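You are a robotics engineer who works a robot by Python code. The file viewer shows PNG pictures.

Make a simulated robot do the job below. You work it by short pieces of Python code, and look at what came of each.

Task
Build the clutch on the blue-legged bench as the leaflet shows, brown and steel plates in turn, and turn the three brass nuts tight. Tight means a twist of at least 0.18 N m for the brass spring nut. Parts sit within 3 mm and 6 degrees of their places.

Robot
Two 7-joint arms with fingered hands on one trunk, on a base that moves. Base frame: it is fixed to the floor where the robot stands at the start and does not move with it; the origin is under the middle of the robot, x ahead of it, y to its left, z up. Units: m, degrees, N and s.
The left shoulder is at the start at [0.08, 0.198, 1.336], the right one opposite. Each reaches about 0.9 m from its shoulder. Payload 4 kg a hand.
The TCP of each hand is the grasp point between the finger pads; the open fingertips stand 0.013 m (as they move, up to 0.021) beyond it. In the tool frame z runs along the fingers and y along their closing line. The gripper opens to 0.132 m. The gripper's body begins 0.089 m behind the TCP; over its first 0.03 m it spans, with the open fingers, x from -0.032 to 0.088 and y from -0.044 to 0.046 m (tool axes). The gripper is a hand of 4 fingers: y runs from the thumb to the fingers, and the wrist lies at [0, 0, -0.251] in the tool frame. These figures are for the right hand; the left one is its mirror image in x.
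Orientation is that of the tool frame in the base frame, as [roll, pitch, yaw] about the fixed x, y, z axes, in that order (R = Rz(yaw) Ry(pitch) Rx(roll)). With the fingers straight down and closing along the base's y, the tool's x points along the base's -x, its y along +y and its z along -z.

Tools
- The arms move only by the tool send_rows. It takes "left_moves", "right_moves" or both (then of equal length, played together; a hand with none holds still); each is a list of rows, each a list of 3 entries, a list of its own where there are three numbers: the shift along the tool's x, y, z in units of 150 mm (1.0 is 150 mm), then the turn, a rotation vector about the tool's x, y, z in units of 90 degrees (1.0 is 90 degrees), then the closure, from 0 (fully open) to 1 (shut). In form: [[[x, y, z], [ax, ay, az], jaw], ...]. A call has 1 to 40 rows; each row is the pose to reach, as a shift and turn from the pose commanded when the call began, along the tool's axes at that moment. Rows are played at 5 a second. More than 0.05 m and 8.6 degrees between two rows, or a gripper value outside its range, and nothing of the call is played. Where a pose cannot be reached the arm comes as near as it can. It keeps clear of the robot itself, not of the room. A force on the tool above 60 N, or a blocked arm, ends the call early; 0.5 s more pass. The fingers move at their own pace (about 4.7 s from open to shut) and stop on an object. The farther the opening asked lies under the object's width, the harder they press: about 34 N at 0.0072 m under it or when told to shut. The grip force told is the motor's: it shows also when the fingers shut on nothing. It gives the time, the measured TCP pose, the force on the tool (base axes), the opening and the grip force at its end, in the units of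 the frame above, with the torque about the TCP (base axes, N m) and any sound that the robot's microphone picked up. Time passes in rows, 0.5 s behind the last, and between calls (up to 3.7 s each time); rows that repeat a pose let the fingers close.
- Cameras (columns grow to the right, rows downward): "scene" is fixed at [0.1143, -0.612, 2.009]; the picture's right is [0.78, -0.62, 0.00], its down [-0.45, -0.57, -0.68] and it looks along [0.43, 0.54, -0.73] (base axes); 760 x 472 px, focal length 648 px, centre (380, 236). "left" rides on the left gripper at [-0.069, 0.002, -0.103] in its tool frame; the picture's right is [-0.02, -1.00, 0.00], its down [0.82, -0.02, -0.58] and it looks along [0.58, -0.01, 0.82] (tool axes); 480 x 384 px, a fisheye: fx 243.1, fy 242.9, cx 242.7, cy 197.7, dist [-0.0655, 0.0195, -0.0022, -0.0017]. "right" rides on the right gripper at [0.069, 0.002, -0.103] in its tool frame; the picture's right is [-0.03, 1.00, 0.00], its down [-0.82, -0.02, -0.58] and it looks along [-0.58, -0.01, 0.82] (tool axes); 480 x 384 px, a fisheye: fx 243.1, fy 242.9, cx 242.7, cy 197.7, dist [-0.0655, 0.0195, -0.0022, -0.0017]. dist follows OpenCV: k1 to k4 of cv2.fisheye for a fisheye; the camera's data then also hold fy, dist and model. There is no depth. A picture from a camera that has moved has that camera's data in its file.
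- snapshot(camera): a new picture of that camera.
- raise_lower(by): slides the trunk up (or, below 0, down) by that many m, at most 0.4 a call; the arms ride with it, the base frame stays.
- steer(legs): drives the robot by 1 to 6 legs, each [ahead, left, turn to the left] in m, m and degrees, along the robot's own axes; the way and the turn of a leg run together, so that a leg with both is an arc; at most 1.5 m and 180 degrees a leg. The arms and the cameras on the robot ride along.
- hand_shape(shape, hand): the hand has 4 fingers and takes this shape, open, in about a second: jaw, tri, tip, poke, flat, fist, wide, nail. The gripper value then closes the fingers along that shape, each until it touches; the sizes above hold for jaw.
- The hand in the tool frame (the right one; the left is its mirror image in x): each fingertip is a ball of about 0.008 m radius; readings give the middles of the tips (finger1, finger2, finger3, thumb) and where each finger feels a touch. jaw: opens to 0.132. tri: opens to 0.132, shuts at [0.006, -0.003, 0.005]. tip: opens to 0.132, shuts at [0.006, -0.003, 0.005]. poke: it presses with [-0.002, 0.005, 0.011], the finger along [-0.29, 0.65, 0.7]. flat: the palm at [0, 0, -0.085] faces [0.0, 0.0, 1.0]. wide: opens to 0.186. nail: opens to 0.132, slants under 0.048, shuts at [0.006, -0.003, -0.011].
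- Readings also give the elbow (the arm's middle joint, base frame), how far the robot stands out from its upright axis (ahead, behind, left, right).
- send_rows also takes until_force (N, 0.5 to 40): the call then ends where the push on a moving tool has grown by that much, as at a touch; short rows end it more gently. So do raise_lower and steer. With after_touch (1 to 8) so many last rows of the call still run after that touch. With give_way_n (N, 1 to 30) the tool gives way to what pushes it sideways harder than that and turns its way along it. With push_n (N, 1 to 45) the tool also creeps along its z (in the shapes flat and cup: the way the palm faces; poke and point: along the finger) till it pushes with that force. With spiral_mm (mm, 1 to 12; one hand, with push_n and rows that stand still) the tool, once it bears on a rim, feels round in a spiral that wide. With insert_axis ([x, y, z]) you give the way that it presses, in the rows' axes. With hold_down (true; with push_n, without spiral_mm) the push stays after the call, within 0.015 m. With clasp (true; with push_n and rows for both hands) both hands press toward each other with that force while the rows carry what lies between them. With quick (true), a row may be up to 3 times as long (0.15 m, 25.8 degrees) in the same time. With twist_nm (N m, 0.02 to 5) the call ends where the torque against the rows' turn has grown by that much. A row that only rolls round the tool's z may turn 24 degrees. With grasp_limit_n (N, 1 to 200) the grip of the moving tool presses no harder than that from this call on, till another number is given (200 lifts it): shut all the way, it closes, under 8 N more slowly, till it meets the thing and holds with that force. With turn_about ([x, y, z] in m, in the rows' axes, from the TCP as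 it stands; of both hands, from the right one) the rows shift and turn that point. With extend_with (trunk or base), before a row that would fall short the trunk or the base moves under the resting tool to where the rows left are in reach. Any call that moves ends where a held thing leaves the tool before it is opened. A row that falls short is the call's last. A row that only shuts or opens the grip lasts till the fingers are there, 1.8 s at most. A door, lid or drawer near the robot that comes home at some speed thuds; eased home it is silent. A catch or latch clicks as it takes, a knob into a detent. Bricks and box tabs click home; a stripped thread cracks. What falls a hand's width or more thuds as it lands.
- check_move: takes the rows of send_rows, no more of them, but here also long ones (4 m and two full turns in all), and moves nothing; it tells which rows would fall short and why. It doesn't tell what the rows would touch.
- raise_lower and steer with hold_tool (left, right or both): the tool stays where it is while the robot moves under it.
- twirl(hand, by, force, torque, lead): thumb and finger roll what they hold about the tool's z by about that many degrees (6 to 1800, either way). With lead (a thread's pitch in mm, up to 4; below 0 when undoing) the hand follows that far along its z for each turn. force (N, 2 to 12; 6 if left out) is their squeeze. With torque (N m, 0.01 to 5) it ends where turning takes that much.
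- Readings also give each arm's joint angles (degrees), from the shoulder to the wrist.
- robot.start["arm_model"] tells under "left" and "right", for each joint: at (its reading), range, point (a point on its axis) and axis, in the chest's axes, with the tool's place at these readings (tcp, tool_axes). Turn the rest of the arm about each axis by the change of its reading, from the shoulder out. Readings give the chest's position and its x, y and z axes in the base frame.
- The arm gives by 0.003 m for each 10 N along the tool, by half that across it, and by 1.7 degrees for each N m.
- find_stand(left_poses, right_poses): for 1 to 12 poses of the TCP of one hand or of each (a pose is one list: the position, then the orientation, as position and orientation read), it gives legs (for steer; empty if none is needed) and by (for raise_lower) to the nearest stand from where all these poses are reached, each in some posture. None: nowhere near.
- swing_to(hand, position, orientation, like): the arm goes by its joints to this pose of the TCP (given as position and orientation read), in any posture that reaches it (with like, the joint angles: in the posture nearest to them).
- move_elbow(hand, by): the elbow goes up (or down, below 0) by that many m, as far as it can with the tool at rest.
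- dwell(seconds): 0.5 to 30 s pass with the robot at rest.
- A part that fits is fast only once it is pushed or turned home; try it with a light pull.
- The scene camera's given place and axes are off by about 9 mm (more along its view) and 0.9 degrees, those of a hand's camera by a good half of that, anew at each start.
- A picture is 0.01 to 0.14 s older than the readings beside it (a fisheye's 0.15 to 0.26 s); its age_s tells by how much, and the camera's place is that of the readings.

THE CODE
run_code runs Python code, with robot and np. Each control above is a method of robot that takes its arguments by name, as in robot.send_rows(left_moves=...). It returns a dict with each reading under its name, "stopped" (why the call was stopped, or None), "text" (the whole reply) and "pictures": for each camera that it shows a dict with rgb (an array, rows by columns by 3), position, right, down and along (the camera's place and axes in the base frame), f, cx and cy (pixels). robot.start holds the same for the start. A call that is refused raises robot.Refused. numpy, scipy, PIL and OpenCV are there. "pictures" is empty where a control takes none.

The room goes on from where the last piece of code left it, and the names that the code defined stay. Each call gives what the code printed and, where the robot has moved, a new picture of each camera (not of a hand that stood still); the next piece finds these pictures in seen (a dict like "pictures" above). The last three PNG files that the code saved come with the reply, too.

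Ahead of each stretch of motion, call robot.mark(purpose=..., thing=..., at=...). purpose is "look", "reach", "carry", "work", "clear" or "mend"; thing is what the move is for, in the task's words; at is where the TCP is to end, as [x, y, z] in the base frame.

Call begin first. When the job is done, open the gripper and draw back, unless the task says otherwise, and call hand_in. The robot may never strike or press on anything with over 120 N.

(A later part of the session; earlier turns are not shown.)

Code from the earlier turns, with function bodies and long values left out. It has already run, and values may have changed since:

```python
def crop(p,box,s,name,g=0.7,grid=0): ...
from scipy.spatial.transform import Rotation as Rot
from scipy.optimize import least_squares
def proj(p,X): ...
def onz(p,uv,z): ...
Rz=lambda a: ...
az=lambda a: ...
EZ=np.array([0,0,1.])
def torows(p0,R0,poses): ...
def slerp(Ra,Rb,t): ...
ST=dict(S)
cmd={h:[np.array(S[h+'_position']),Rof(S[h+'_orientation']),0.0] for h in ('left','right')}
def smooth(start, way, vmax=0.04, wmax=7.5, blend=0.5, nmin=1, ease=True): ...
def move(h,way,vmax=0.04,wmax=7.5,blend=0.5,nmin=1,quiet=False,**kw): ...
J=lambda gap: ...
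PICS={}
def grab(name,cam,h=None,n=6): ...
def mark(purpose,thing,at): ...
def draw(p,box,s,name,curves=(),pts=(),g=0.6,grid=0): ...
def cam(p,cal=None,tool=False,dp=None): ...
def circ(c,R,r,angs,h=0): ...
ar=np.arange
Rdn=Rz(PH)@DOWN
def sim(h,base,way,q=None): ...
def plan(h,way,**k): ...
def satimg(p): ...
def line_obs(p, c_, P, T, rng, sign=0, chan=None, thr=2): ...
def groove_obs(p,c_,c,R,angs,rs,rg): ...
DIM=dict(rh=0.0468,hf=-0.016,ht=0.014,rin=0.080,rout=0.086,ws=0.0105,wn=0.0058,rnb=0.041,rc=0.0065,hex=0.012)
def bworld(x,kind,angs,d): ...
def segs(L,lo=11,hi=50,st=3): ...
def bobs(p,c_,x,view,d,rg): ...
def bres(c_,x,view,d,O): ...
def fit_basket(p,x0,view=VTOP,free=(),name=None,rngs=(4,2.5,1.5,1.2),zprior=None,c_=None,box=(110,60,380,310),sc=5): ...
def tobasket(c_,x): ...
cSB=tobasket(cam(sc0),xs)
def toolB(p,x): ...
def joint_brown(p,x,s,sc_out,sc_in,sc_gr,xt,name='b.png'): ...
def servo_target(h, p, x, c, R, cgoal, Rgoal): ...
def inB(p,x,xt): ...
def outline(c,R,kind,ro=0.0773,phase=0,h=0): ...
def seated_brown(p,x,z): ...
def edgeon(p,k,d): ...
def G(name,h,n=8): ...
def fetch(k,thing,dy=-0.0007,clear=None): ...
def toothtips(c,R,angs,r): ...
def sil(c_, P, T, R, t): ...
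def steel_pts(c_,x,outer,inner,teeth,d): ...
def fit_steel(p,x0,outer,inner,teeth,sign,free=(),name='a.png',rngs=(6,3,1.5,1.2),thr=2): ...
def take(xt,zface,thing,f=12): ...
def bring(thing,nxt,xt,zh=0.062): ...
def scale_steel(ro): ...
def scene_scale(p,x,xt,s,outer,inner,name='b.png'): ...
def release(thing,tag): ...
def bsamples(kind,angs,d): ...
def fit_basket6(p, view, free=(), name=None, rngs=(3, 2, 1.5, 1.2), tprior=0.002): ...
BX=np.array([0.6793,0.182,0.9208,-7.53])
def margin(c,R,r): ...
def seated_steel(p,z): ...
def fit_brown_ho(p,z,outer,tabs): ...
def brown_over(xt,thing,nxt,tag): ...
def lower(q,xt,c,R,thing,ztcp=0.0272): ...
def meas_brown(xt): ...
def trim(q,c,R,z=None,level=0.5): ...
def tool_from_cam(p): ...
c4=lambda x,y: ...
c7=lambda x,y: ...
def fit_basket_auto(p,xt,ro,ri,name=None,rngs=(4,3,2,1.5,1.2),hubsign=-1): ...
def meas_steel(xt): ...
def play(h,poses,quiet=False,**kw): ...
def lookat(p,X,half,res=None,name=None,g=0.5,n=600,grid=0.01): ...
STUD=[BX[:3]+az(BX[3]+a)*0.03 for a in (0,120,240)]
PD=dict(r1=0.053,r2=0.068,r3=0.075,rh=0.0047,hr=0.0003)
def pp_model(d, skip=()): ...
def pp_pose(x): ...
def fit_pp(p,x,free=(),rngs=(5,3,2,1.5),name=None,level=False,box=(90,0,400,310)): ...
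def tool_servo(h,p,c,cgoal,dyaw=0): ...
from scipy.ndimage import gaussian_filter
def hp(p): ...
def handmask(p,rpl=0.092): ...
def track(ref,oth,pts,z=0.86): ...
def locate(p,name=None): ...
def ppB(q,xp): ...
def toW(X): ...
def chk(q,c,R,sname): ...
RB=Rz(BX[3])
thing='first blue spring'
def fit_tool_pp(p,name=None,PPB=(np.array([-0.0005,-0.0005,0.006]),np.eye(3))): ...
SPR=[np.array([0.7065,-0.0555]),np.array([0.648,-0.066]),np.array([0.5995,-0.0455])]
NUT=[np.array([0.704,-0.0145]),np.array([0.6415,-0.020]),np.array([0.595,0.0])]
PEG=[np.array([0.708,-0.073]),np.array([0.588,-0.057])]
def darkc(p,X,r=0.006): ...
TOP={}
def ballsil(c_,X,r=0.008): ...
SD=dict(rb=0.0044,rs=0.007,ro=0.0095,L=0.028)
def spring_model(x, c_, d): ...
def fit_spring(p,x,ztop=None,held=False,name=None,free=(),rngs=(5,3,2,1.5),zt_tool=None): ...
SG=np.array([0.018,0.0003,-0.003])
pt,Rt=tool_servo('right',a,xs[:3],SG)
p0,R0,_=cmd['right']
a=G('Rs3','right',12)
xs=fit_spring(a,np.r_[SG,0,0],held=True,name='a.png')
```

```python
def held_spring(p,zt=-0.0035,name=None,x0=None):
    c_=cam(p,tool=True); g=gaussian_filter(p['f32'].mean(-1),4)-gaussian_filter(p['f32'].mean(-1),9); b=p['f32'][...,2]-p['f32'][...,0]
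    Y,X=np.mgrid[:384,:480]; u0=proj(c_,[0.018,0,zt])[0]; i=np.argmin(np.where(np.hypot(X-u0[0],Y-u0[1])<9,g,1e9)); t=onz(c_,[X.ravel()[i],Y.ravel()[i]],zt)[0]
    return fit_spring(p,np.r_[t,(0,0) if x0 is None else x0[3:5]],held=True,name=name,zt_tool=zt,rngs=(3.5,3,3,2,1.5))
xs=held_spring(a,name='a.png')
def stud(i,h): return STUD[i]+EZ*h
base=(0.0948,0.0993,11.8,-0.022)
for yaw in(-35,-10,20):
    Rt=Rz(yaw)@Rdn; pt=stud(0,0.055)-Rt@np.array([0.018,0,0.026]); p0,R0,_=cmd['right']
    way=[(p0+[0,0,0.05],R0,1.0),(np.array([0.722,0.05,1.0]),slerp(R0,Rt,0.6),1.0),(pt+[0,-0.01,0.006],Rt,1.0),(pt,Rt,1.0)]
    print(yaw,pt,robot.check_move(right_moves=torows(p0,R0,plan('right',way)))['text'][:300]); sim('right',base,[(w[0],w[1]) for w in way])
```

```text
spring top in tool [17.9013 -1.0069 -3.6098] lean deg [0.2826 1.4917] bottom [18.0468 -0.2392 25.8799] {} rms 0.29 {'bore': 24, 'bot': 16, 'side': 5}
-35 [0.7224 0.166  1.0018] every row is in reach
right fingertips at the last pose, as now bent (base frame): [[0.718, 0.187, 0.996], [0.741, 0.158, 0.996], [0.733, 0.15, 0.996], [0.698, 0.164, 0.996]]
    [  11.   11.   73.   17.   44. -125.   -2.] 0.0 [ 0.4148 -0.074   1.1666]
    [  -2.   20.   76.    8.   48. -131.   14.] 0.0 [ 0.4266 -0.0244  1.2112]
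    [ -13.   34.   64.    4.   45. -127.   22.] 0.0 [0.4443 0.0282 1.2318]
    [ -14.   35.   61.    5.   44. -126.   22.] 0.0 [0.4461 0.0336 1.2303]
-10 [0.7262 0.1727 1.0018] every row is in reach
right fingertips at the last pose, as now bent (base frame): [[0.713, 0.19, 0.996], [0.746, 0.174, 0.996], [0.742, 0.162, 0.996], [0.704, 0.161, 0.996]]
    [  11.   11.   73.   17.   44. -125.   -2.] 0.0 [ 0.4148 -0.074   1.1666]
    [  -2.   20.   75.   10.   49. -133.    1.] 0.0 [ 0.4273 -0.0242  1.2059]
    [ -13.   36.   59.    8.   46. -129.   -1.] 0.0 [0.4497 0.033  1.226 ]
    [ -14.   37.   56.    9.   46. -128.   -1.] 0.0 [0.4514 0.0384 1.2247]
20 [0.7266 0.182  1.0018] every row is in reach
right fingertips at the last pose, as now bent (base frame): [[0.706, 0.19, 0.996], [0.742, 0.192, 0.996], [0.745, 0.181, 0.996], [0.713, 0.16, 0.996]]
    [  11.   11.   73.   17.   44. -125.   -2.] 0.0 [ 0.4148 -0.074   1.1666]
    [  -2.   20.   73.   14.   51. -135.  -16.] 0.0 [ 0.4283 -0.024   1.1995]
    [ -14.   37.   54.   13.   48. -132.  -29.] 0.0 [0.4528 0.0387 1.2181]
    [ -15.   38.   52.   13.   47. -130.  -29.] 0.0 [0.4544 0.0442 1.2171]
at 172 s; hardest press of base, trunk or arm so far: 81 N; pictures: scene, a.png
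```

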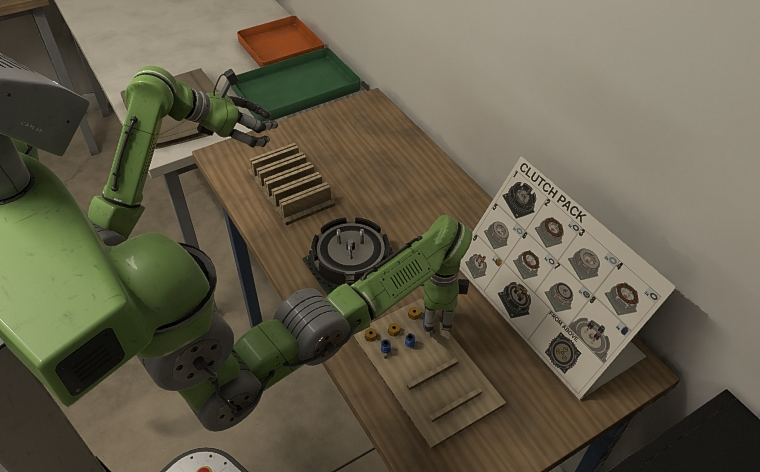

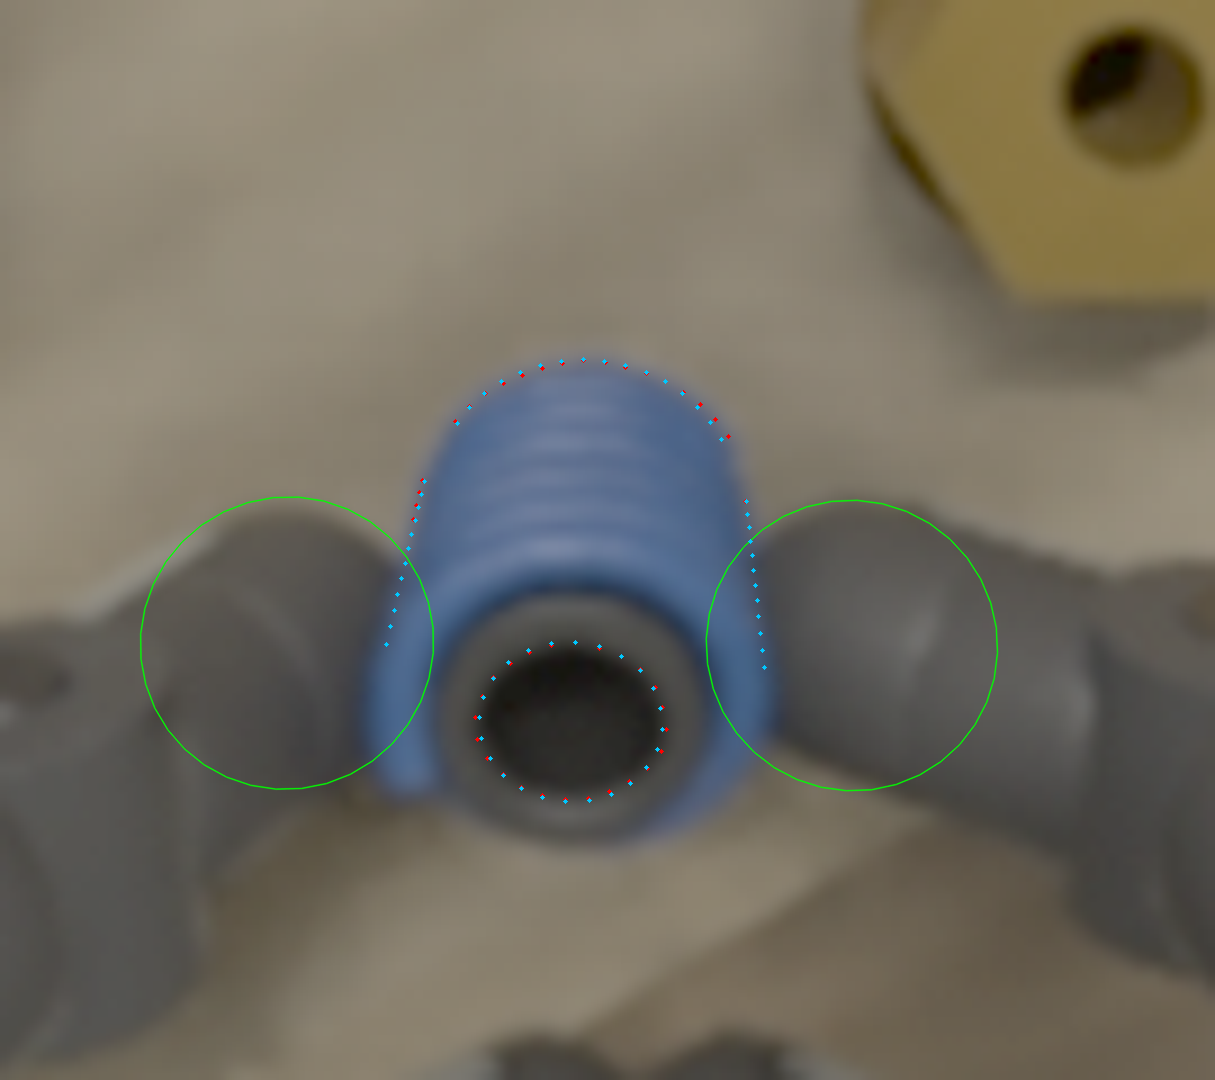

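```python
Rt=Rdn.copy(); pt=stud(0,0.055)-Rt@np.array([0.018,0,0.026])+[0,-0.001,0]; p0,R0,_=cmd['right']
way=[(p0+[0,0,0.045],R0,1.0),(np.array([0.722,0.05,0.995]),slerp(R0,Rt,0.6),1.0),(pt+[0,-0.012,0.005],Rt,1.0),(pt,Rt,1.0)]
mark('carry',thing,pt-[0,0,0.049])
r=move('right',way,vmax=0.03,blend=0.7)
a=G('Rs4','right',12); xs=held_spring(a,name='a.png'); q=fit_tool_pp(a,'b.png')
```

```text
time_s: 175.1
right_position: [0.7286, 0.1758, 1.0017]
right_orientation: [179.8, -0.3, 172.3]
right_ft_force: [-0.1, -0.1, -0.3]
right_ft_torque: [-0.02, -0.01, 0.01]
right_finger_gap: 0.0109
right_gripper_force: 8.1
right_fingertips: [[0.0178, 0.0143, 0.0051], [-0.0184, 0.0078, 0.0048], [-0.0176, -0.0041, 0.0051], [0.0191, -0.0164, 0.0043]]
right_touch: [[0.0173, 0.0089, 0.0048], -, -, [0.0193, -0.0104, 0.0056]]
right_joint angles: [-14.1, 36.8, 53.8, 13.0, 47.5, -130.2, -9.1]
right joints allow a turn about the tool's z of: [180.0, -190.0]
chest position: [0.0951, 0.0997, 1.3143]
hardest press of base, trunk or arm so far: 81 N
stops so far: 2
stopped None err mm [ 1.7026  1.0029 -0.1   ] deg [ 0.2373  0.2714 -0.4505]
spring top in tool [17.924  -1.0312 -3.583 ] lean deg [0.33  1.631] bottom [18.0938 -0.1918 25.9046] {} rms 0.29 {'bore': 24, 'bot': 16, 'side': 5}
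tool corr [-3.661  -0.0113  0.0663] [-0.0135 -1.8968  0.1409] {} rms 0.71 94 | vs cmd [-1.9584  0.9916 -0.0337] [ 0.2309 -1.6251 -0.3057]
at 175 s; hardest press of base, trunk or arm so far: 81 N; pictures: scene, right, a.png, b.png
```

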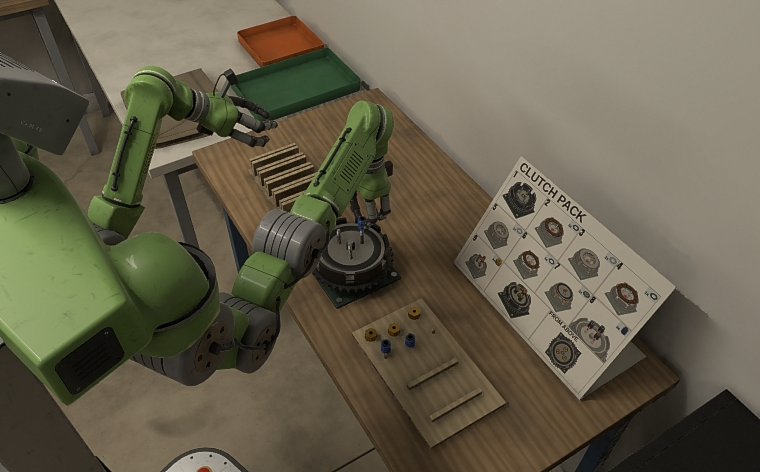

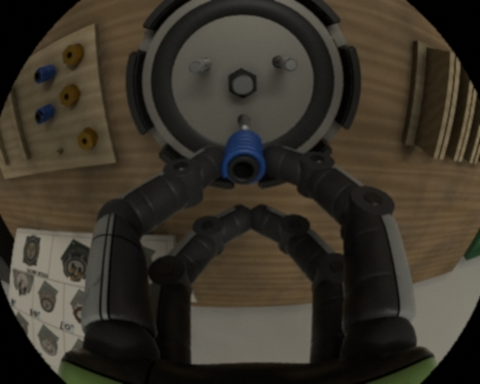

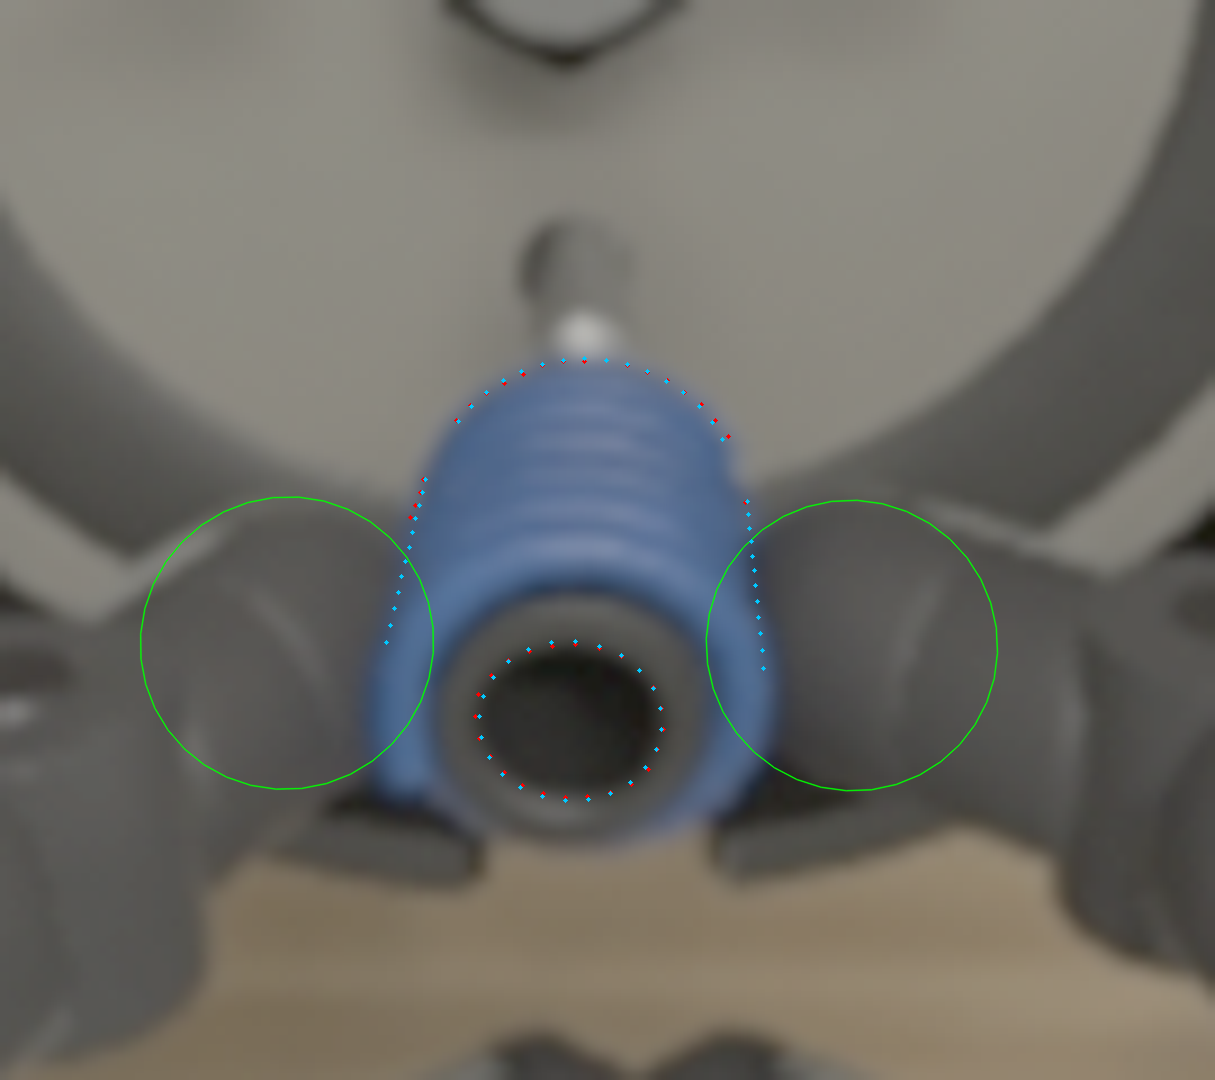

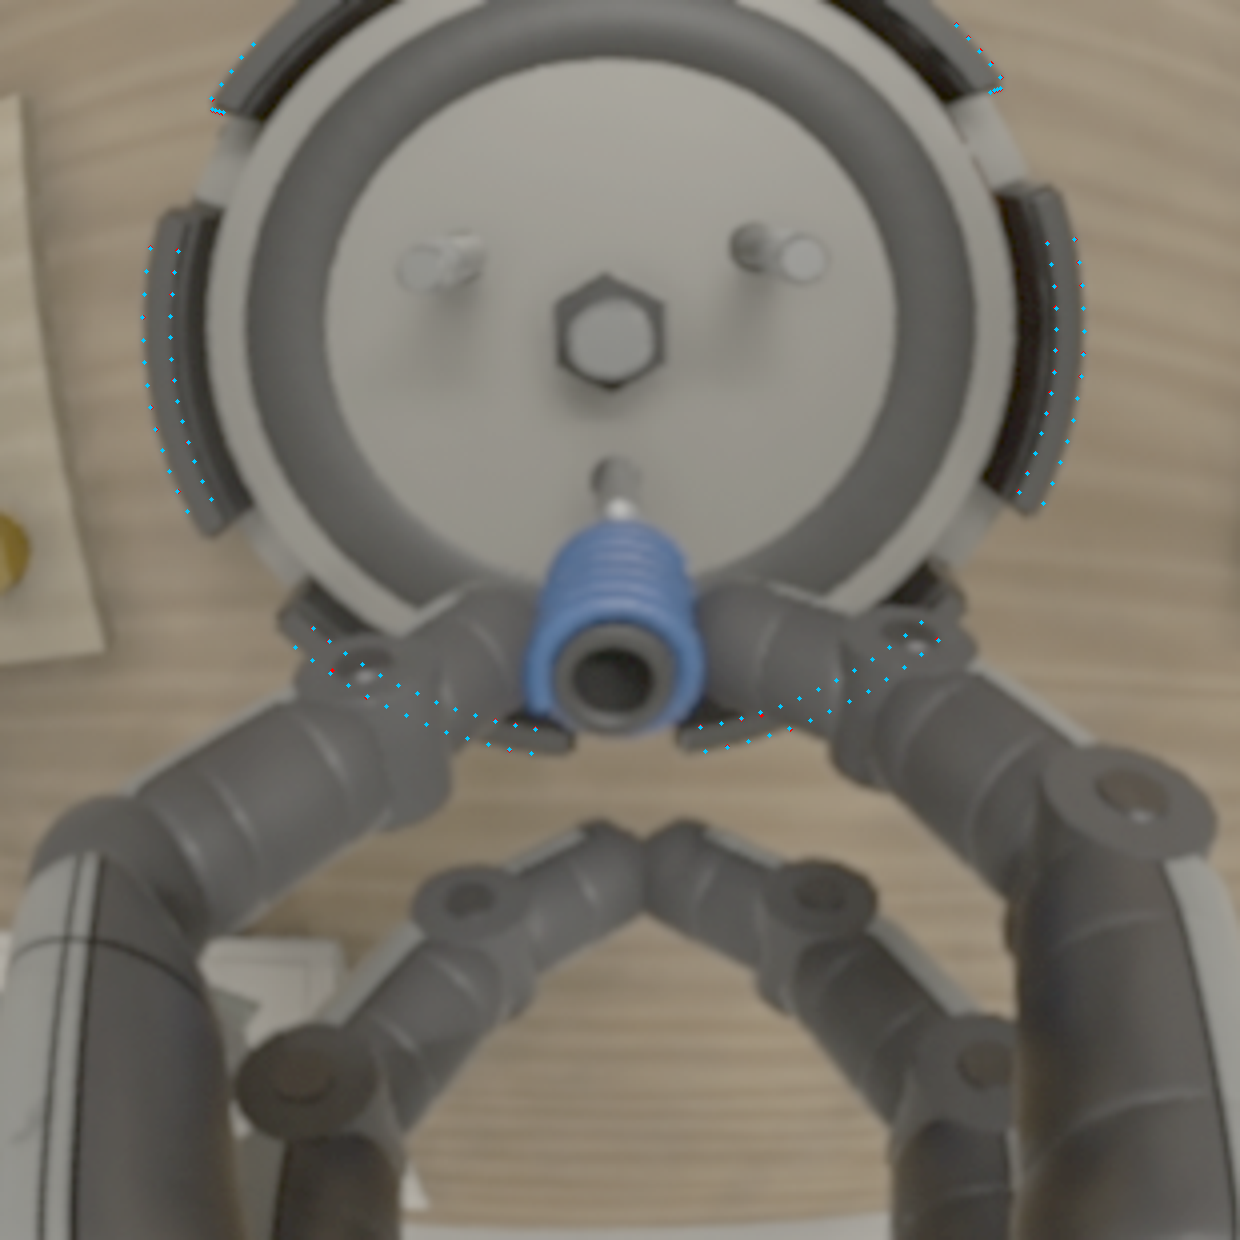

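```python
def finger_pts(tips):
    out=[]
    for t,s in zip(tips,(1,1,-1,-1)):
        x,y,z=t; ch=[np.array(t),np.array([x,s*(0.0185+0.82*abs(y)),-0.009]),np.array([x,s*(0.035+0.58*abs(y)),-0.035]),np.array([x,s*0.03,-0.085])]
        for (A,B),(ra,rb) in zip(zip(ch[:-1],ch[1:]),((0.008,0.0095),(0.0095,0.011),(0.011,0.012))):
            for u in np.linspace(0,1,7): out.append(np.r_[A+(B-A)*u,ra+(rb-ra)*u])
    return np.array(out)
ONSTUD=[0,0,0]   # 0 bare, 1 spring, 2 nut
PPO=np.array([-0.0005,-0.0005])
def occluders(p,tp,tR,held=None):
    F=finger_pts(p['tips']); F[:,3]+=0.003; L=list(np.c_[tp+F[:,:3]@tR.T,F[:,3]])
    for X in (held if held is not None else []): L.append(np.r_[tp+tR@np.array(X[:3]),X[3]])
    for s_,o in zip(STUD,ONSTUD):
        for h in np.linspace(0.006,0.047,10): L.append(np.r_[s_+EZ*h,0.0125 if o and h<0.037 else 0.006])
        if o==2:
            for h in(0.037,0.045,0.053): L.append(np.r_[s_+EZ*h,0.0155])
    for h in np.linspace(0.006,0.028,5): L.append(np.r_[BX[:3]+EZ*h,0.0115])
    return np.array(L)
def locB(p,held=None,name=None,free=False,rngs=(5,3,2,1.5,1.2),tpr=0.0012):
    view=[('tout',segs(ar(0,360,60)),1),('tin',segs(ar(0,360,60)),1),('wend',[(a,s) for a in ar(0,360,60) for s in(-1,1)],-1),('slot',ar(0,360,60),-1)]
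    P,D,T=[np.concatenate(a) for a in zip(*[bworld(BX,k,an,DIM) for k,an,s in view])]
    K=np.concatenate([[k]*len(bsamples(k,an,DIM)[0]) for k,an,s in view]); sg=np.concatenate([[s]*len(bsamples(k,an,DIM)[0]) for k,an,s in view])
    P2,D2,T2,K2=pp_model(PD); m=(K2=='r1')|(K2=='r2'); n1=len(P)
    P=np.r_[P,(P2[m]+np.r_[PPO,0.006])@RB.T+BX[:3]]; D=np.r_[D,D2[m]@RB.T]; T=np.r_[T,T2[m]@RB.T]; K=np.r_[K,K2[m]]; sg=np.r_[sg,np.ones(m.sum())]
    isp=(np.arange(len(P))>=n1)[:,None]; y=np.zeros(9 if free else 6); PP=lambda y:P+isp*(RB@y[6:9]) if free else P
    for rg in rngs:
        c_=cam(p,dp=y[:6]); o=c_['position']; V=PP(y)-o; dist=np.linalg.norm(V,axis=1); V/=dist[:,None]; vis=np.ones(len(P),bool)
        for X in occluders(p,p['tp']+y[:3],Rot.from_rotvec(y[3:6]).as_matrix()@p['tR'],held): vis&=(np.linalg.norm(np.cross(V,X[:3]-o),axis=1)>X[3])|(V@(X[:3]-o)<0)
        uv=proj(c_,PP(y)); vis&=(uv[:,1]>4)&(np.hypot(uv[:,0]-242,uv[:,1]-197)<245)
        face=(V*T).sum(1); rel=(P-BX[:3])[:,:2]; far=(rel@(BX[:2]-o[:2]))>0
        vis&=~((K=='slot')&(face>-0.03)); vis&=~((K=='wend')&(face<0.05)); vis&=~((K=='tin')&((V[:,:2]*rel).sum(1)/0.08<0.2)); vis&=~((K=='tout')&((V[:,:2]*rel).sum(1)/0.08<0.25))
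        vis&=(K!='slot')&(K!='wend')
        k,e,n_=line_obs(p,c_,(PP(y),D),T*sg[:,None],rg,1,thr=1.5); k&=vis
        s=least_squares(lambda y:np.r_[((proj(cam(p,dp=y[:6]),PP(y))-e)*n_).sum(1)[k],np.tile(y[3:6]/tpr*0.1,16)],y,loss='soft_l1',f_scale=0.3,x_scale=0.001); y=s.x
    q=dict(p); q['tp']=p['tp']+y[:3]; q['tR']=Rot.from_rotvec(y[3:6]).as_matrix()@p['tR']
    print('tool corr',y[:3]*1e3,np.degrees(y[3:6]),y[6:]*1e3,'rms %.2f'%np.std(s.fun[:-48]),{str(a):int((K[k]==a).sum()) for a in sorted(set(K[k]))},'| vs cmd',(q['tp']-p['cmd'][0])*1e3,Rot.from_matrix(q['tR']@p['cmd'][1].T).as_rotvec(degrees=True))
    if name: draw(p,(90,0,400,260),4,name,curves=[proj(cam(q),circ(s_,np.eye(3),r_,ar(0,361,20),h)) for s_ in STUD for r_,h in((0.0028,0.047),(0.004,0.006))],pts=[e[k],proj(cam(q),PP(y)[vis])],g=0.45)
    return q
for k in('Rpp8','Rt0'): _=locB(PICS[k],free=True)
HS=[(0.018,0,z,0.012) for z in(-0.003,0.007,0.017,0.026)]
_=locB(a,HS,free=True); q=locB(a,HS,'b.png')
def springB(q,xs,i):
    tp,tR=toolB(q,BX); n=np.array([xs[3],xs[4],1.]); n/=np.linalg.norm(n); b=tp+tR@(xs[:3]+n*SD['L']); n=tR@n
    print('spring bottom from stud top',(b-az(120*i)*0.03-EZ*0.047)*1e3,'lean',np.degrees(n[:2])); return b,n
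b_,n_=springB(q,xs,0)
s=grab('ss4','scene','right',12)
def scene_spring(s,b_,n_,name='c.png'):
    draw(s,(325,205,385,265),16,name,curves=[proj(cSB,circ(b_-n_*h,np.eye(3),0.01,ar(0,361,10))) for h in(0,0.0295)]+[proj(cSB,circ(az(120*i)*0.03,np.eye(3),0.0028,ar(0,361,20),0.047)) for i in range(3)],g=0.55)
scene_spring(s,b_,n_)
```

```text
tool corr [1.041  0.78   0.9851] [ 0.1247 -0.07   -0.0001] [ 0.8357 -0.1298 -0.6163] rms 0.15 {'r1': 69, 'r2': 69, 'tin': 62, 'tout': 63} | vs cmd [ 0.472  -0.3286 -0.8149] [ 0.2367  0.0163 -0.0023]
tool corr [ 0.8189 -0.2311  0.0959] [ 0.0362 -0.0179 -0.    ] [ 1.039  -0.1073 -0.814 ] rms 0.16 {'r1': 68, 'r2': 70, 'tin': 55, 'tout': 55} | vs cmd [ 1.6189 -1.7311 -1.9041] [ 0.4843  0.3275 -0.2513]
tool corr [-0.0491 -0.1949 -1.3968] [ 0.0135 -0.0116  0.    ] [ 0.6758 -0.0996 -0.993 ] rms 0.13 {'r1': 60, 'r2': 44, 'tin': 34, 'tout': 36} | vs cmd [ 1.6535  0.808  -1.4968] [ 0.2508  0.2599 -0.4505]
tool corr [-0.6794 -0.0036 -0.9298] [-0.0094 -0.0469 -0.0019] [] rms 0.32 {'r1': 60, 'r2': 44, 'tin': 34, 'tout': 36} | vs cmd [ 1.0232  0.9993 -1.0298] [ 0.2281  0.2245 -0.4523]
spring bottom from stud top [0.8063 0.1733 7.145 ] lean [-0.5765  1.8289]
at 175 s; hardest press of base, trunk or arm so far: 81 N; pictures: b.png, c.png
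```

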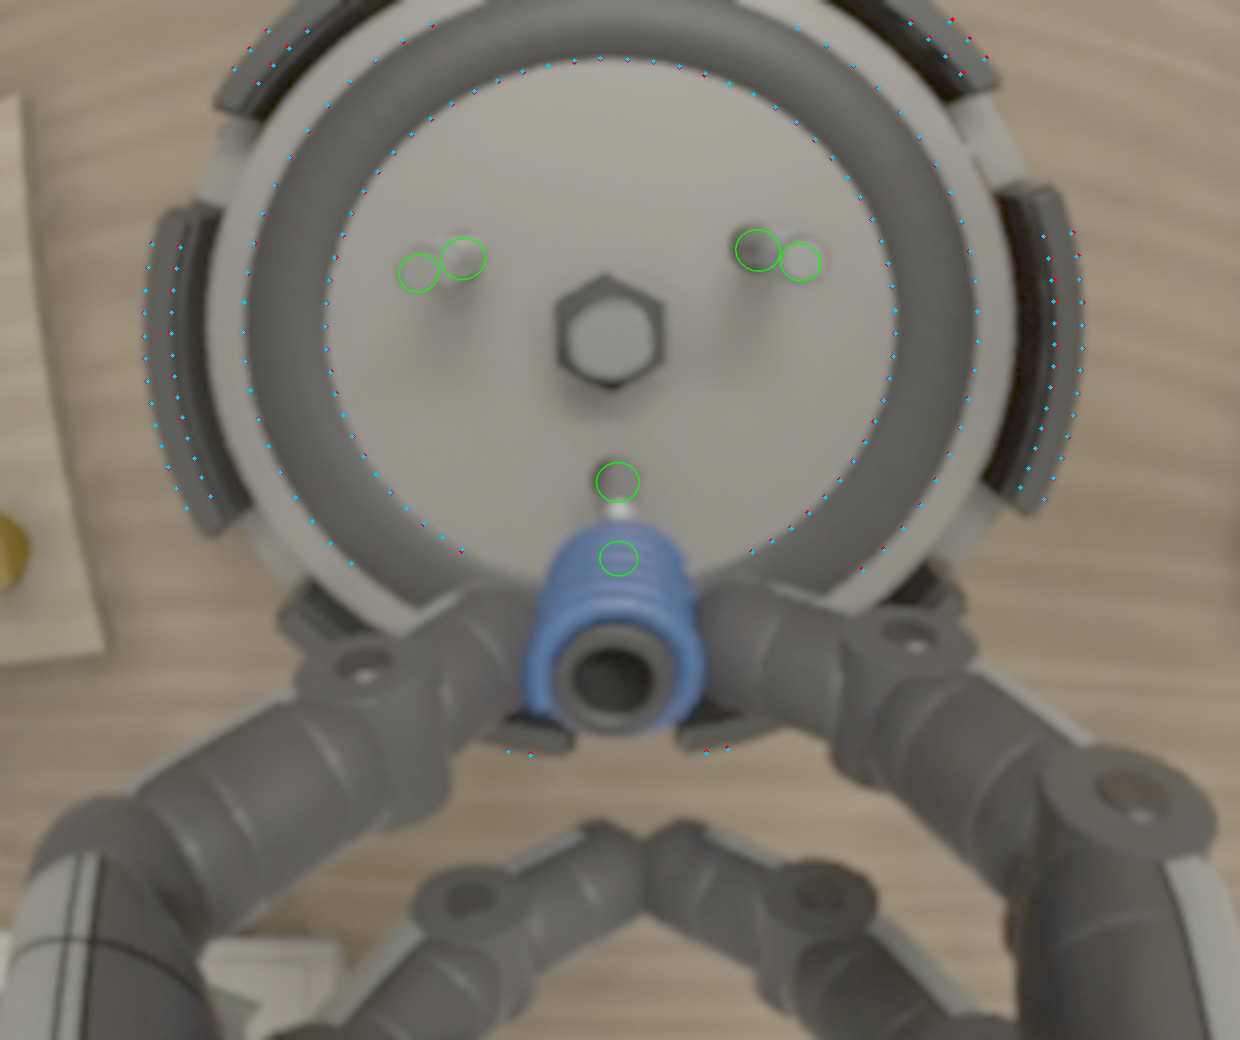

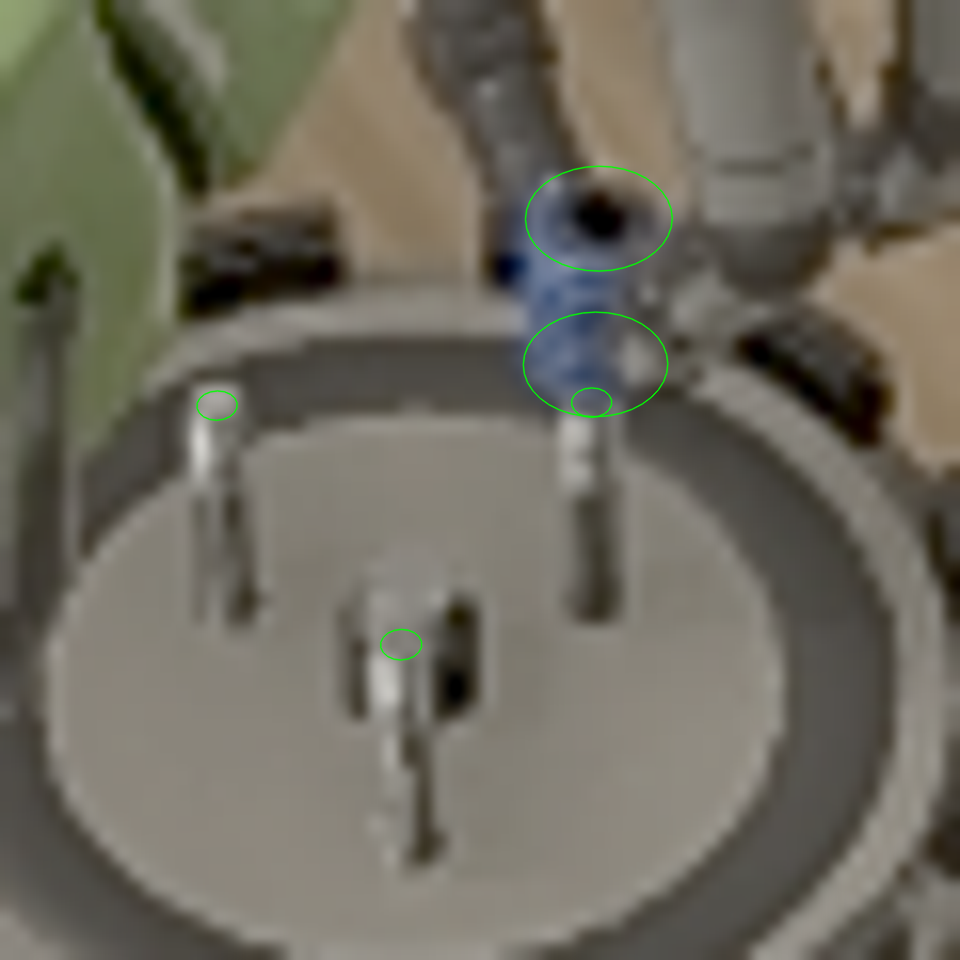

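```python
PPO=np.array([0.00035,-0.0006]); PD['hr']=-0.0005
def align(n,to=-EZ):
    ax=np.cross(n,to); return Rot.from_rotvec(ax).as_matrix()
def spring_goal(q,b_,n_,i,h,level=1.0):
    return servo_target('right',q,BX,b_,np.eye(3),az(120*i)*0.03+EZ*h,slerp(np.eye(3),align(n_),level))
def meas_spring(i,tag,xs):
    a=G('R'+tag,'right',12); xs=held_spring(a,zt=xs[2],x0=xs); q=locB(a,HS,'b.png'); b_,n_=springB(q,xs,i); return q,xs,b_,n_
q=locB(a,HS); b_,n_=springB(q,xs,0)
pt,Rt=spring_goal(q,b_,n_,0,0.0495)
r=move('right',[(pt,Rt,1.0)],vmax=0.01,blend=0.2,nmin=2,quiet=True)
q,xs,b_,n_=meas_spring(0,'s5',xs)
if np.linalg.norm((b_-az(0)*0.03)[:2])<0.0015:
    P=[(*spring_goal(q,b_,n_,0,h),1.0) for h in(0.0475,0.044,0.039,0.034,0.029,0.024,0.019,0.014,0.010,0.007)]
    r=play('right',P,until_force=4)
    q,xs,b_,n_=meas_spring(0,'s6',xs)
```

```text
tool corr [ 0.1002 -0.205  -1.3228] [0.0141 0.0007 0.0005] [] rms 0.15 {'r1': 60, 'r2': 44, 'tin': 34, 'tout': 36} | vs cmd [ 1.8028  0.798  -1.4228] [ 0.2514  0.2722 -0.45  ]
spring bottom from stud top [1.5829 0.0828 6.7679] lean [-0.6268  1.846 ]
spring top in tool [17.9249 -1.0182 -3.6147] lean deg [0.3806 1.509 ] bottom [18.1208 -0.2415 25.8745] {} rms 0.30 {'bore': 24, 'bot': 16, 'side': 5}
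tool corr [-0.0025  1.0649  1.2008] [0.0052 0.006  0.0009] [] rms 0.15 {'r1': 59, 'r2': 44, 'tin': 36, 'tout': 36} | vs cmd [ 2.34    0.4096 -1.2018] [ 0.416   0.4887 -0.5497]
spring bottom from stud top [ 0.4637 -0.3006  2.812 ] lean [-0.287   0.0142]
time_s: 178.3
right_position: [0.7256, 0.1764, 0.9793]
right_orientation: [-178.2, 0.7, 172.3]
right_ft_force: [4.1, 0.6, -0.1]
right_ft_torque: [-0.01, -0.01, -0.02]
right_finger_gap: 0.0105
right_gripper_force: 8.2
right_fingertips: [[0.0185, 0.0142, 0.0047], [-0.0184, 0.0078, 0.0048], [-0.0176, -0.0041, 0.0051], [0.0184, -0.0164, 0.0047]]
right_touch: [[0.0185, 0.0095, 0.0047], -, -, [0.0197, -0.0114, 0.005]]
right_joint angles: [-15.2, 35.2, 52.1, 14.4, 43.7, -127.8, -9.9]
right joints allow a turn about the tool's z of: [180.0, -180.0]
chest position: [0.0955, 0.1, 1.3143]
hardest press of base, trunk or arm so far: 81 N
stops so far: 2
stopped in row 7 (right hand): the force on the tool changed by as much as was asked; the commanded pose now lies on the row's line, as far along as the tool got
stopped stopped in row 7 (right hand): the force on the tool changed by as much as was asked; the commanded pose now lies on the row's line, as far along as the tool got err mm [ 0.6286  0.5762 24.3241] deg [ 0.0851  0.2101 -0.4538]
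spring top in tool [17.962  -0.2982 -3.5646] lean deg [-3.1233  1.6201] bottom [16.3569  0.5343 25.8799] {} rms 0.16 {'bore': 24, 'bot': 16, 'side': 4}
tool corr [-0.5485 -0.4515 -1.5974] [0.0145 0.0199 0.001 ] [] rms 0.13 {'r1': 54, 'r2': 39, 'tin': 42, 'tout': 37} | vs cmd [-0.5485 -0.4515 -1.5974] [0.0145 0.0199 0.001 ]
spring bottom from stud top [  0.0999  -0.2299 -16.1732] lean [ 3.7941 -0.1795]
at 178 s; hardest press of base, trunk or arm so far: 81 N; pictures: scene, right, b.png
```

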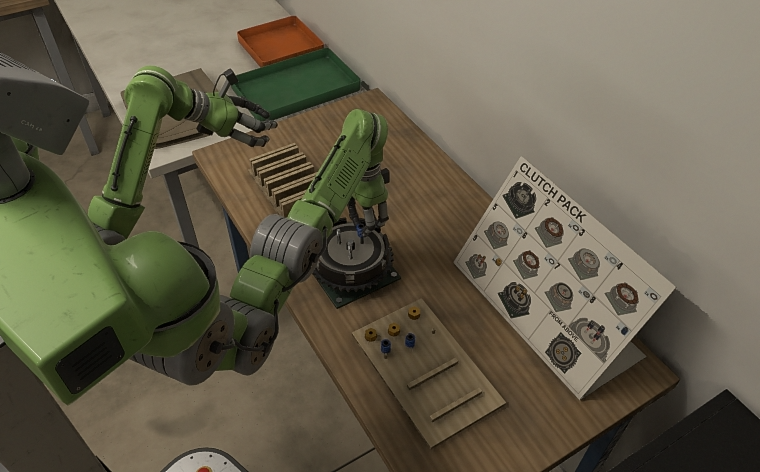

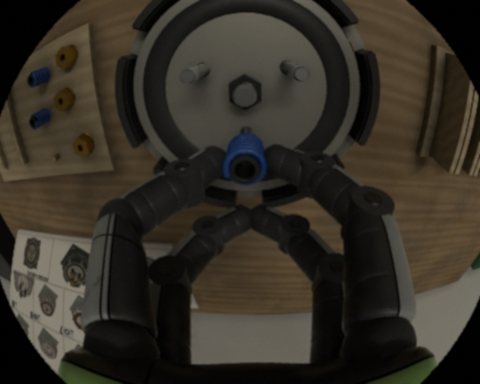

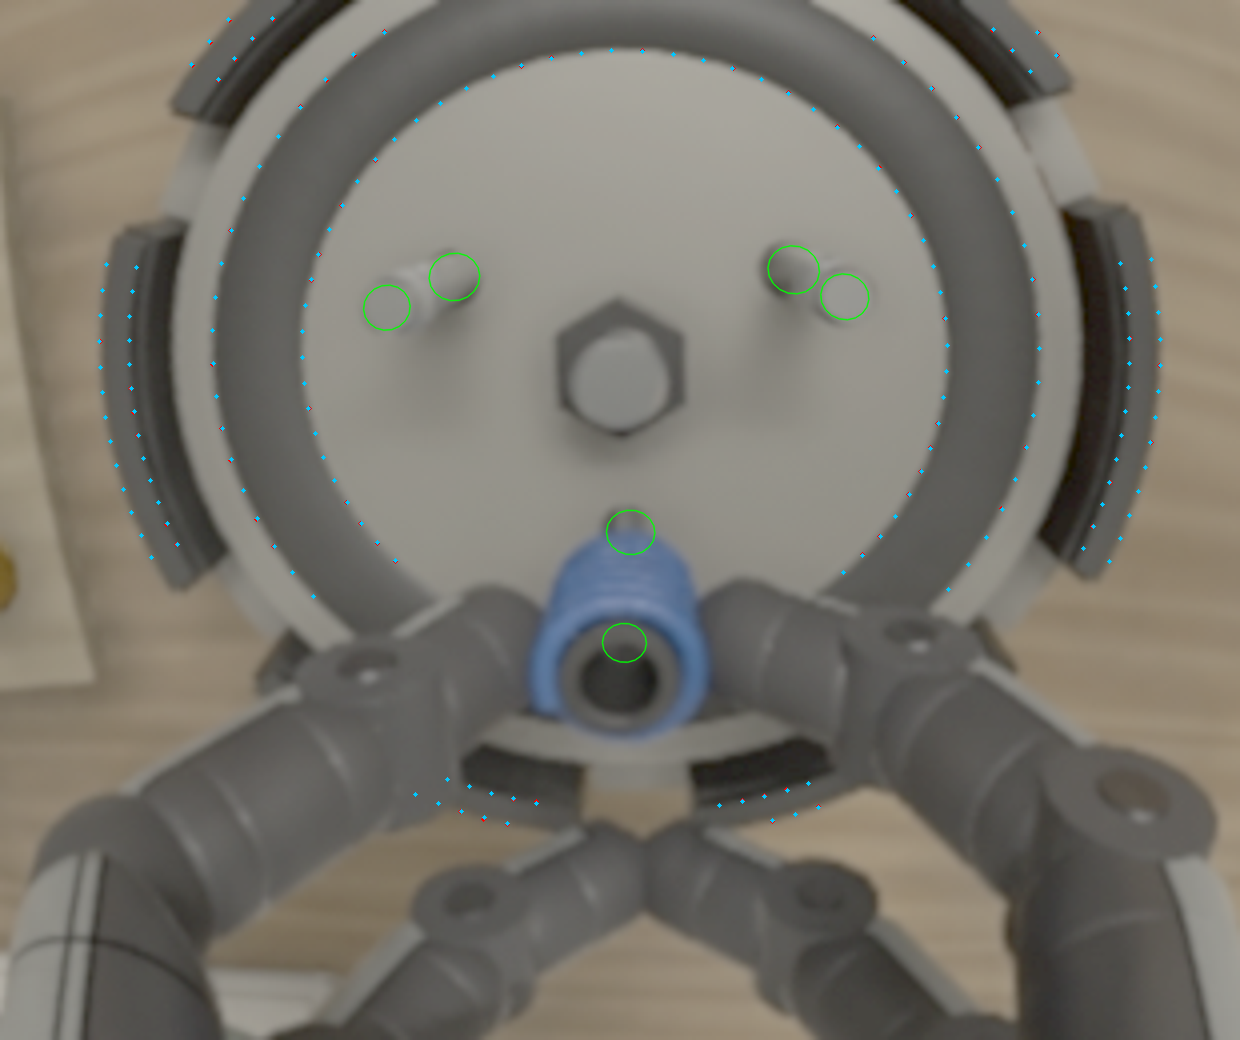

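```python
p0,R0,_=cmd['right']
P=[(p0+RB@np.array(d)*1e-3,R0,1.0) for d in [(1.4,0.2,-2),(1.7,0.2,-7),(1.8,0.2,-12),(1.8,0.2,-17),(1.8,0.2,-21),(1.8,0.2,-23.5)]]
r=play('right',P,until_force=12)
q,xs,b_,n_=meas_spring(0,'s7',xs)
```

```text
time_s: 179.9
right_position: [0.7268, 0.1752, 0.9555]
right_orientation: [-178.2, 0.6, 172.2]
right_ft_force: [0.5, 3.3, 0.3]
right_ft_torque: [0.04, 0.02, -0.04]
right_finger_gap: 0.0105
right_gripper_force: 8.0
right_fingertips: [[0.0185, 0.0142, 0.0047], [-0.0184, 0.0078, 0.0048], [-0.0176, -0.0041, 0.0051], [0.0184, -0.0164, 0.0047]]
right_touch: [[0.0178, 0.0089, 0.0044], -, -, [0.0191, -0.0114, 0.0049]]
right_joint angles: [-15.0, 35.1, 48.8, 15.7, 41.7, -124.4, -12.1]
right joints allow a turn about the tool's z of: [190.0, -170.0]
chest position: [0.095, 0.1001, 1.3143]
hardest press of base, trunk or arm so far: 81 N
stops so far: 2
stopped None err mm [-0.6107 -1.1624 -0.3   ] deg [ 0.0135  0.0991 -0.1   ]
spring top in tool [19.8487 -2.7128 -3.5025] lean deg [-3.4122  7.3733] bottom [18.1092  1.0459 25.7053] {} rms 0.42 {'bore': 12, 'bot': 16, 'side': 7}
tool corr [-0.0095  0.1294  0.7976] [0.0127 0.0258 0.001 ] [] rms 0.15 {'r1': 49, 'r2': 44, 'tin': 33, 'tout': 31} | vs cmd [-0.6202 -1.033   0.4976] [ 0.0262  0.1249 -0.099 ]
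spring bottom from stud top [  0.1053  -0.0638 -37.4076] lean [3.9731 5.5052]
at 180 s; hardest press of base, trunk or arm so far: 81 N; pictures: scene, right, b.png
```

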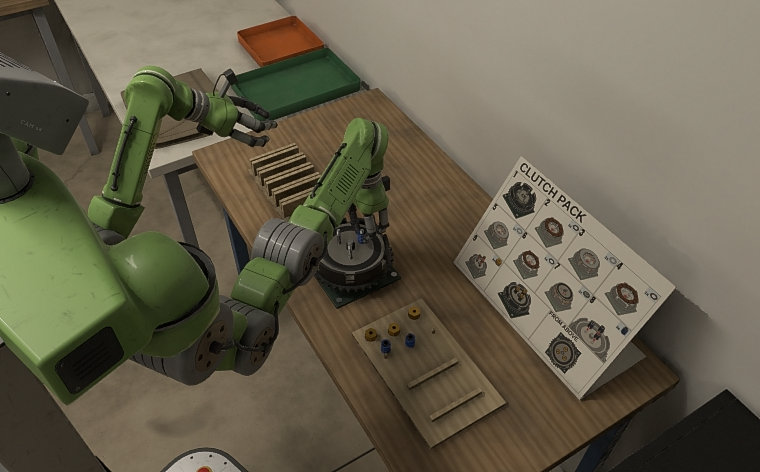

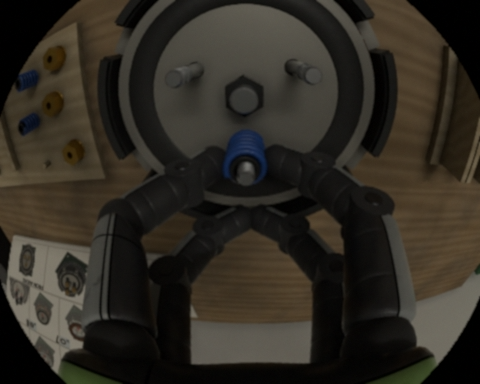

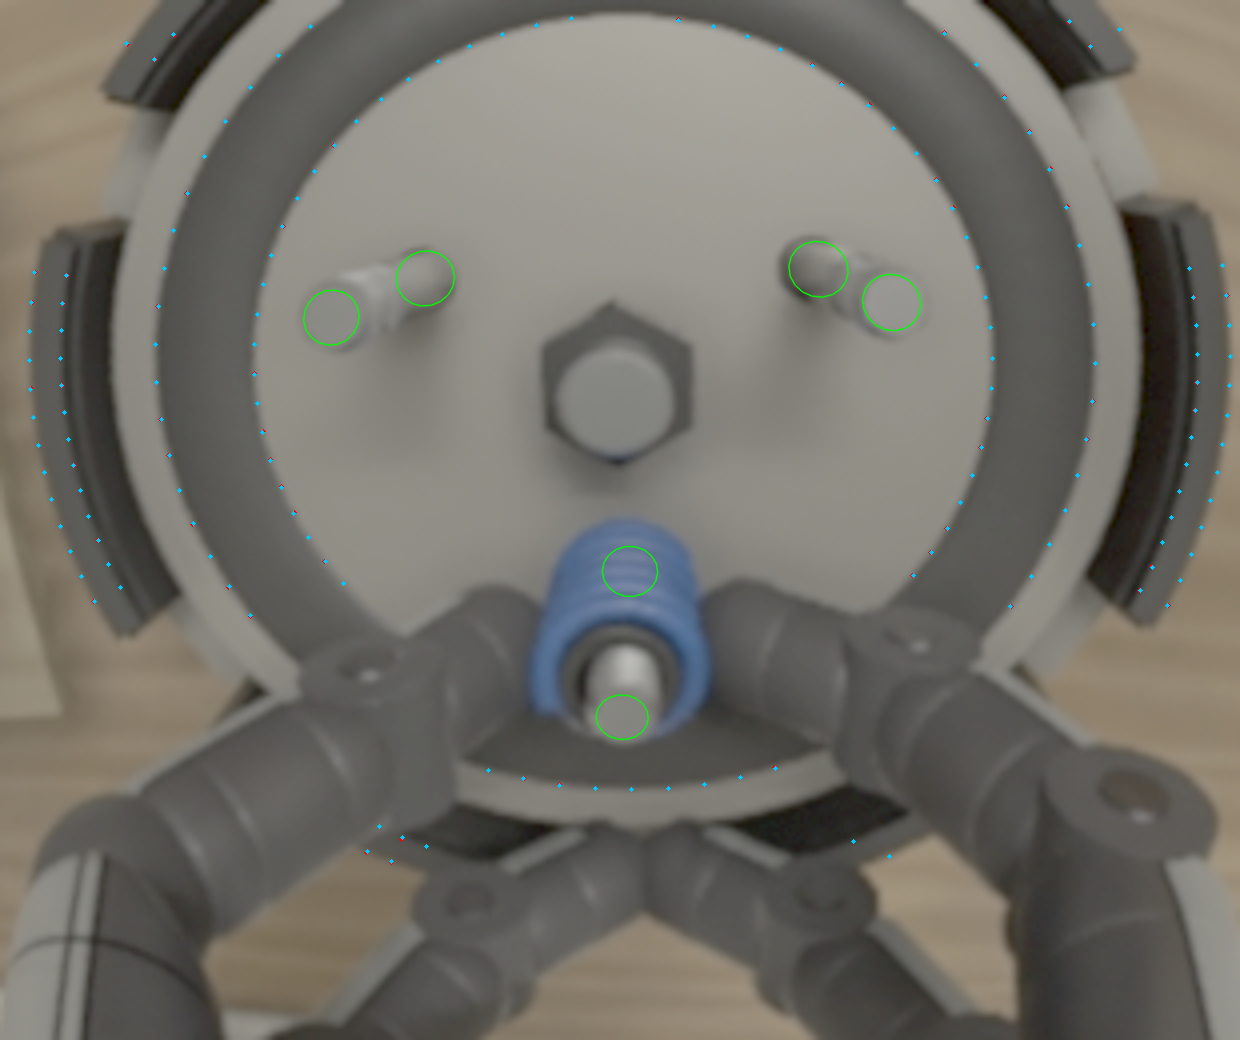

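```python
TRAY=0.857
LEFT={'s':[0,1,1],'n':[1,1,1]}
SPR[1]=np.array([0.6472,-0.0648]); SPR[2]=np.array([0.5987,-0.0447]); NUT[0]=np.array([0.7045,-0.0125]); NUT[1]=np.array([0.6424,-0.0184]); NUT[2]=np.array([0.595,0.001])
def obstacles(skip=None):
    O={}
    for i in range(3):
        if LEFT['s'][i]: O['s%d'%i]=(SPR[i],0.01,TRAY+0.03)
        if LEFT['n'][i]: O['n%d'%i]=(NUT[i],0.013,TRAY+0.016)
        O['stud%d'%i]=(STUD[i][:2],0.004,BX[2]+0.047)
        if ONSTUD[i]: O['sp%d'%i]=(STUD[i][:2],0.0105,BX[2]+0.036)
        if ONSTUD[i]==2: O['nut%d'%i]=(STUD[i][:2],0.013,BX[2]+0.052)
    for i in range(2): O['peg%d'%i]=(PEG[i],0.004,TRAY+0.012)
    O['knob']=(BX[:2],0.0075,BX[2]+0.028); O['hex']=(BX[:2],0.0105,BX[2]+0.018); O['tray']=(np.array([0.65,-0.1]),0.3,TRAY); O['basket']=(BX[:2],0.087,BX[2]+0.016)
    return {k:v for k,v in O.items() if k not in(skip or())}
def tipsfor(g1,g2=None):
    g2=g1 if g2 is None else g2; a,b=g1/2+0.008,g2/2+0.008; return np.array([[0.018,a,0.005],[-0.018,b,0.005],[-0.018,-b,0.005],[0.018,-a,0.005]])
def clearance(p,R,tips,skip=None):
    F=finger_pts(tips); X=p+F[:,:3]@R.T; out={}
    for k,(c,r,z) in obstacles(skip).items(): out[k]=(np.hypot(np.maximum(np.linalg.norm(X[:,:2]-c,axis=1)-r,0),np.maximum(X[:,2]-z,0))-F[:,3]).min()
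    k=min(out,key=out.get); return round(out[k]*1e3,1),k
def pathclear(P,skip=None,gap=None): return min(clearance(p,R,tipsfor((1-j)*0.132) if gap is None else tipsfor(*gap),skip) for p,R,j in P)
ONSTUD[0]=1
def set_and_go(i_next,psi,thing_prev,thing_next,dz):
    p0,R0,_=cmd['right']; p1=p0-[0,0,dz]
    mark('clear',thing_prev,p1+[0,0,0.04])
    Rs=Rz(psi)@Rdn; pg=np.r_[SPR[i_next],0.8875]-Rs@SG; pg[2]+=0.001; j=J(0.034)
    st=(p1,R0,j); mid=(p1+pg)/2; mid[2]=0.99
    P=smooth(st,[(p1+[0,0,0.042],R0,j),(mid,slerp(R0,Rs,0.55),j),(pg+[0,0.012,0.06],Rs,j),(pg+[0,0,0.028],Rs,j)],0.03,7.5,0.5)
    print(len(P),pathclear(P)); assert pathclear(P)[0]>3
    ck=robot.check_move(right_moves=torows(p0,R0,P))['text']; assert 'every row' in ck,ck
    play('right',[(p1,R0,1.0),(p1,R0,j)],quiet=True)
    G('Rrel','right',8)
    mark('reach',thing_next,pg)
    return play('right',P)
thing='second blue spring'
r=set_and_go(1,-50,'first blue spring',thing,0.0025)
def find_spring(i,tag):
    a=G('R'+tag,'right',12); c_,uv=darkc(a,np.r_[SPR[i],0.8875],0.0065); X=onz(c_,uv,0.8875)[0]
    return a,fit_spring(a,np.r_[a['tR'].T@(X-a['tp']),0,0],name='a.png',zt_tool=(a['tR'].T@(X-a['tp']))[2],rngs=(3,3,2,1.5))
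a,xs=find_spring(1,'s8'); crop(PICS['Rrel'],(150,40,350,220),6,'b.png',0.5)
```

```text
14 (np.float64(5.9), 'sp0')
time_s: 184.7
right_position: [0.6566, -0.0816, 0.9114]
right_orientation: [-180.0, -0.2, 122.9]
right_ft_force: [-0.6, -0.8, 0.0]
right_ft_torque: [-0.01, 0.0, 0.01]
right_finger_gap: 0.0333
right_gripper_force: 0.0
right_fingertips: [[0.0178, 0.0253, 0.0065], [-0.0181, 0.025, 0.0049], [-0.0184, -0.0247, 0.0052], [0.0179, -0.0248, 0.0054]]
right_joint angles: [12.6, -11.9, 89.8, 21.6, 43.3, -123.7, 9.5]
right joints allow a turn about the tool's z of: [160.0, -210.0]
chest position: [0.0945, 0.0998, 1.3131]
hardest press of base, trunk or arm so far: 81 N
stops so far: 2
stopped None err mm [-0.0852 -1.499  -2.1   ] deg [0.1681 0.1084 0.15  ]
spring top in tool [18.1598  1.1554 23.8868] lean deg [-0.2184 -0.0132] bottom [18.0473  1.1486 53.3866] {} rms 0.30 {'bore': 24, 'bot': 16, 'side': 24}
at 185 s; hardest press of base, trunk or arm so far: 81 N; pictures: scene, right, a.png, b.png
```

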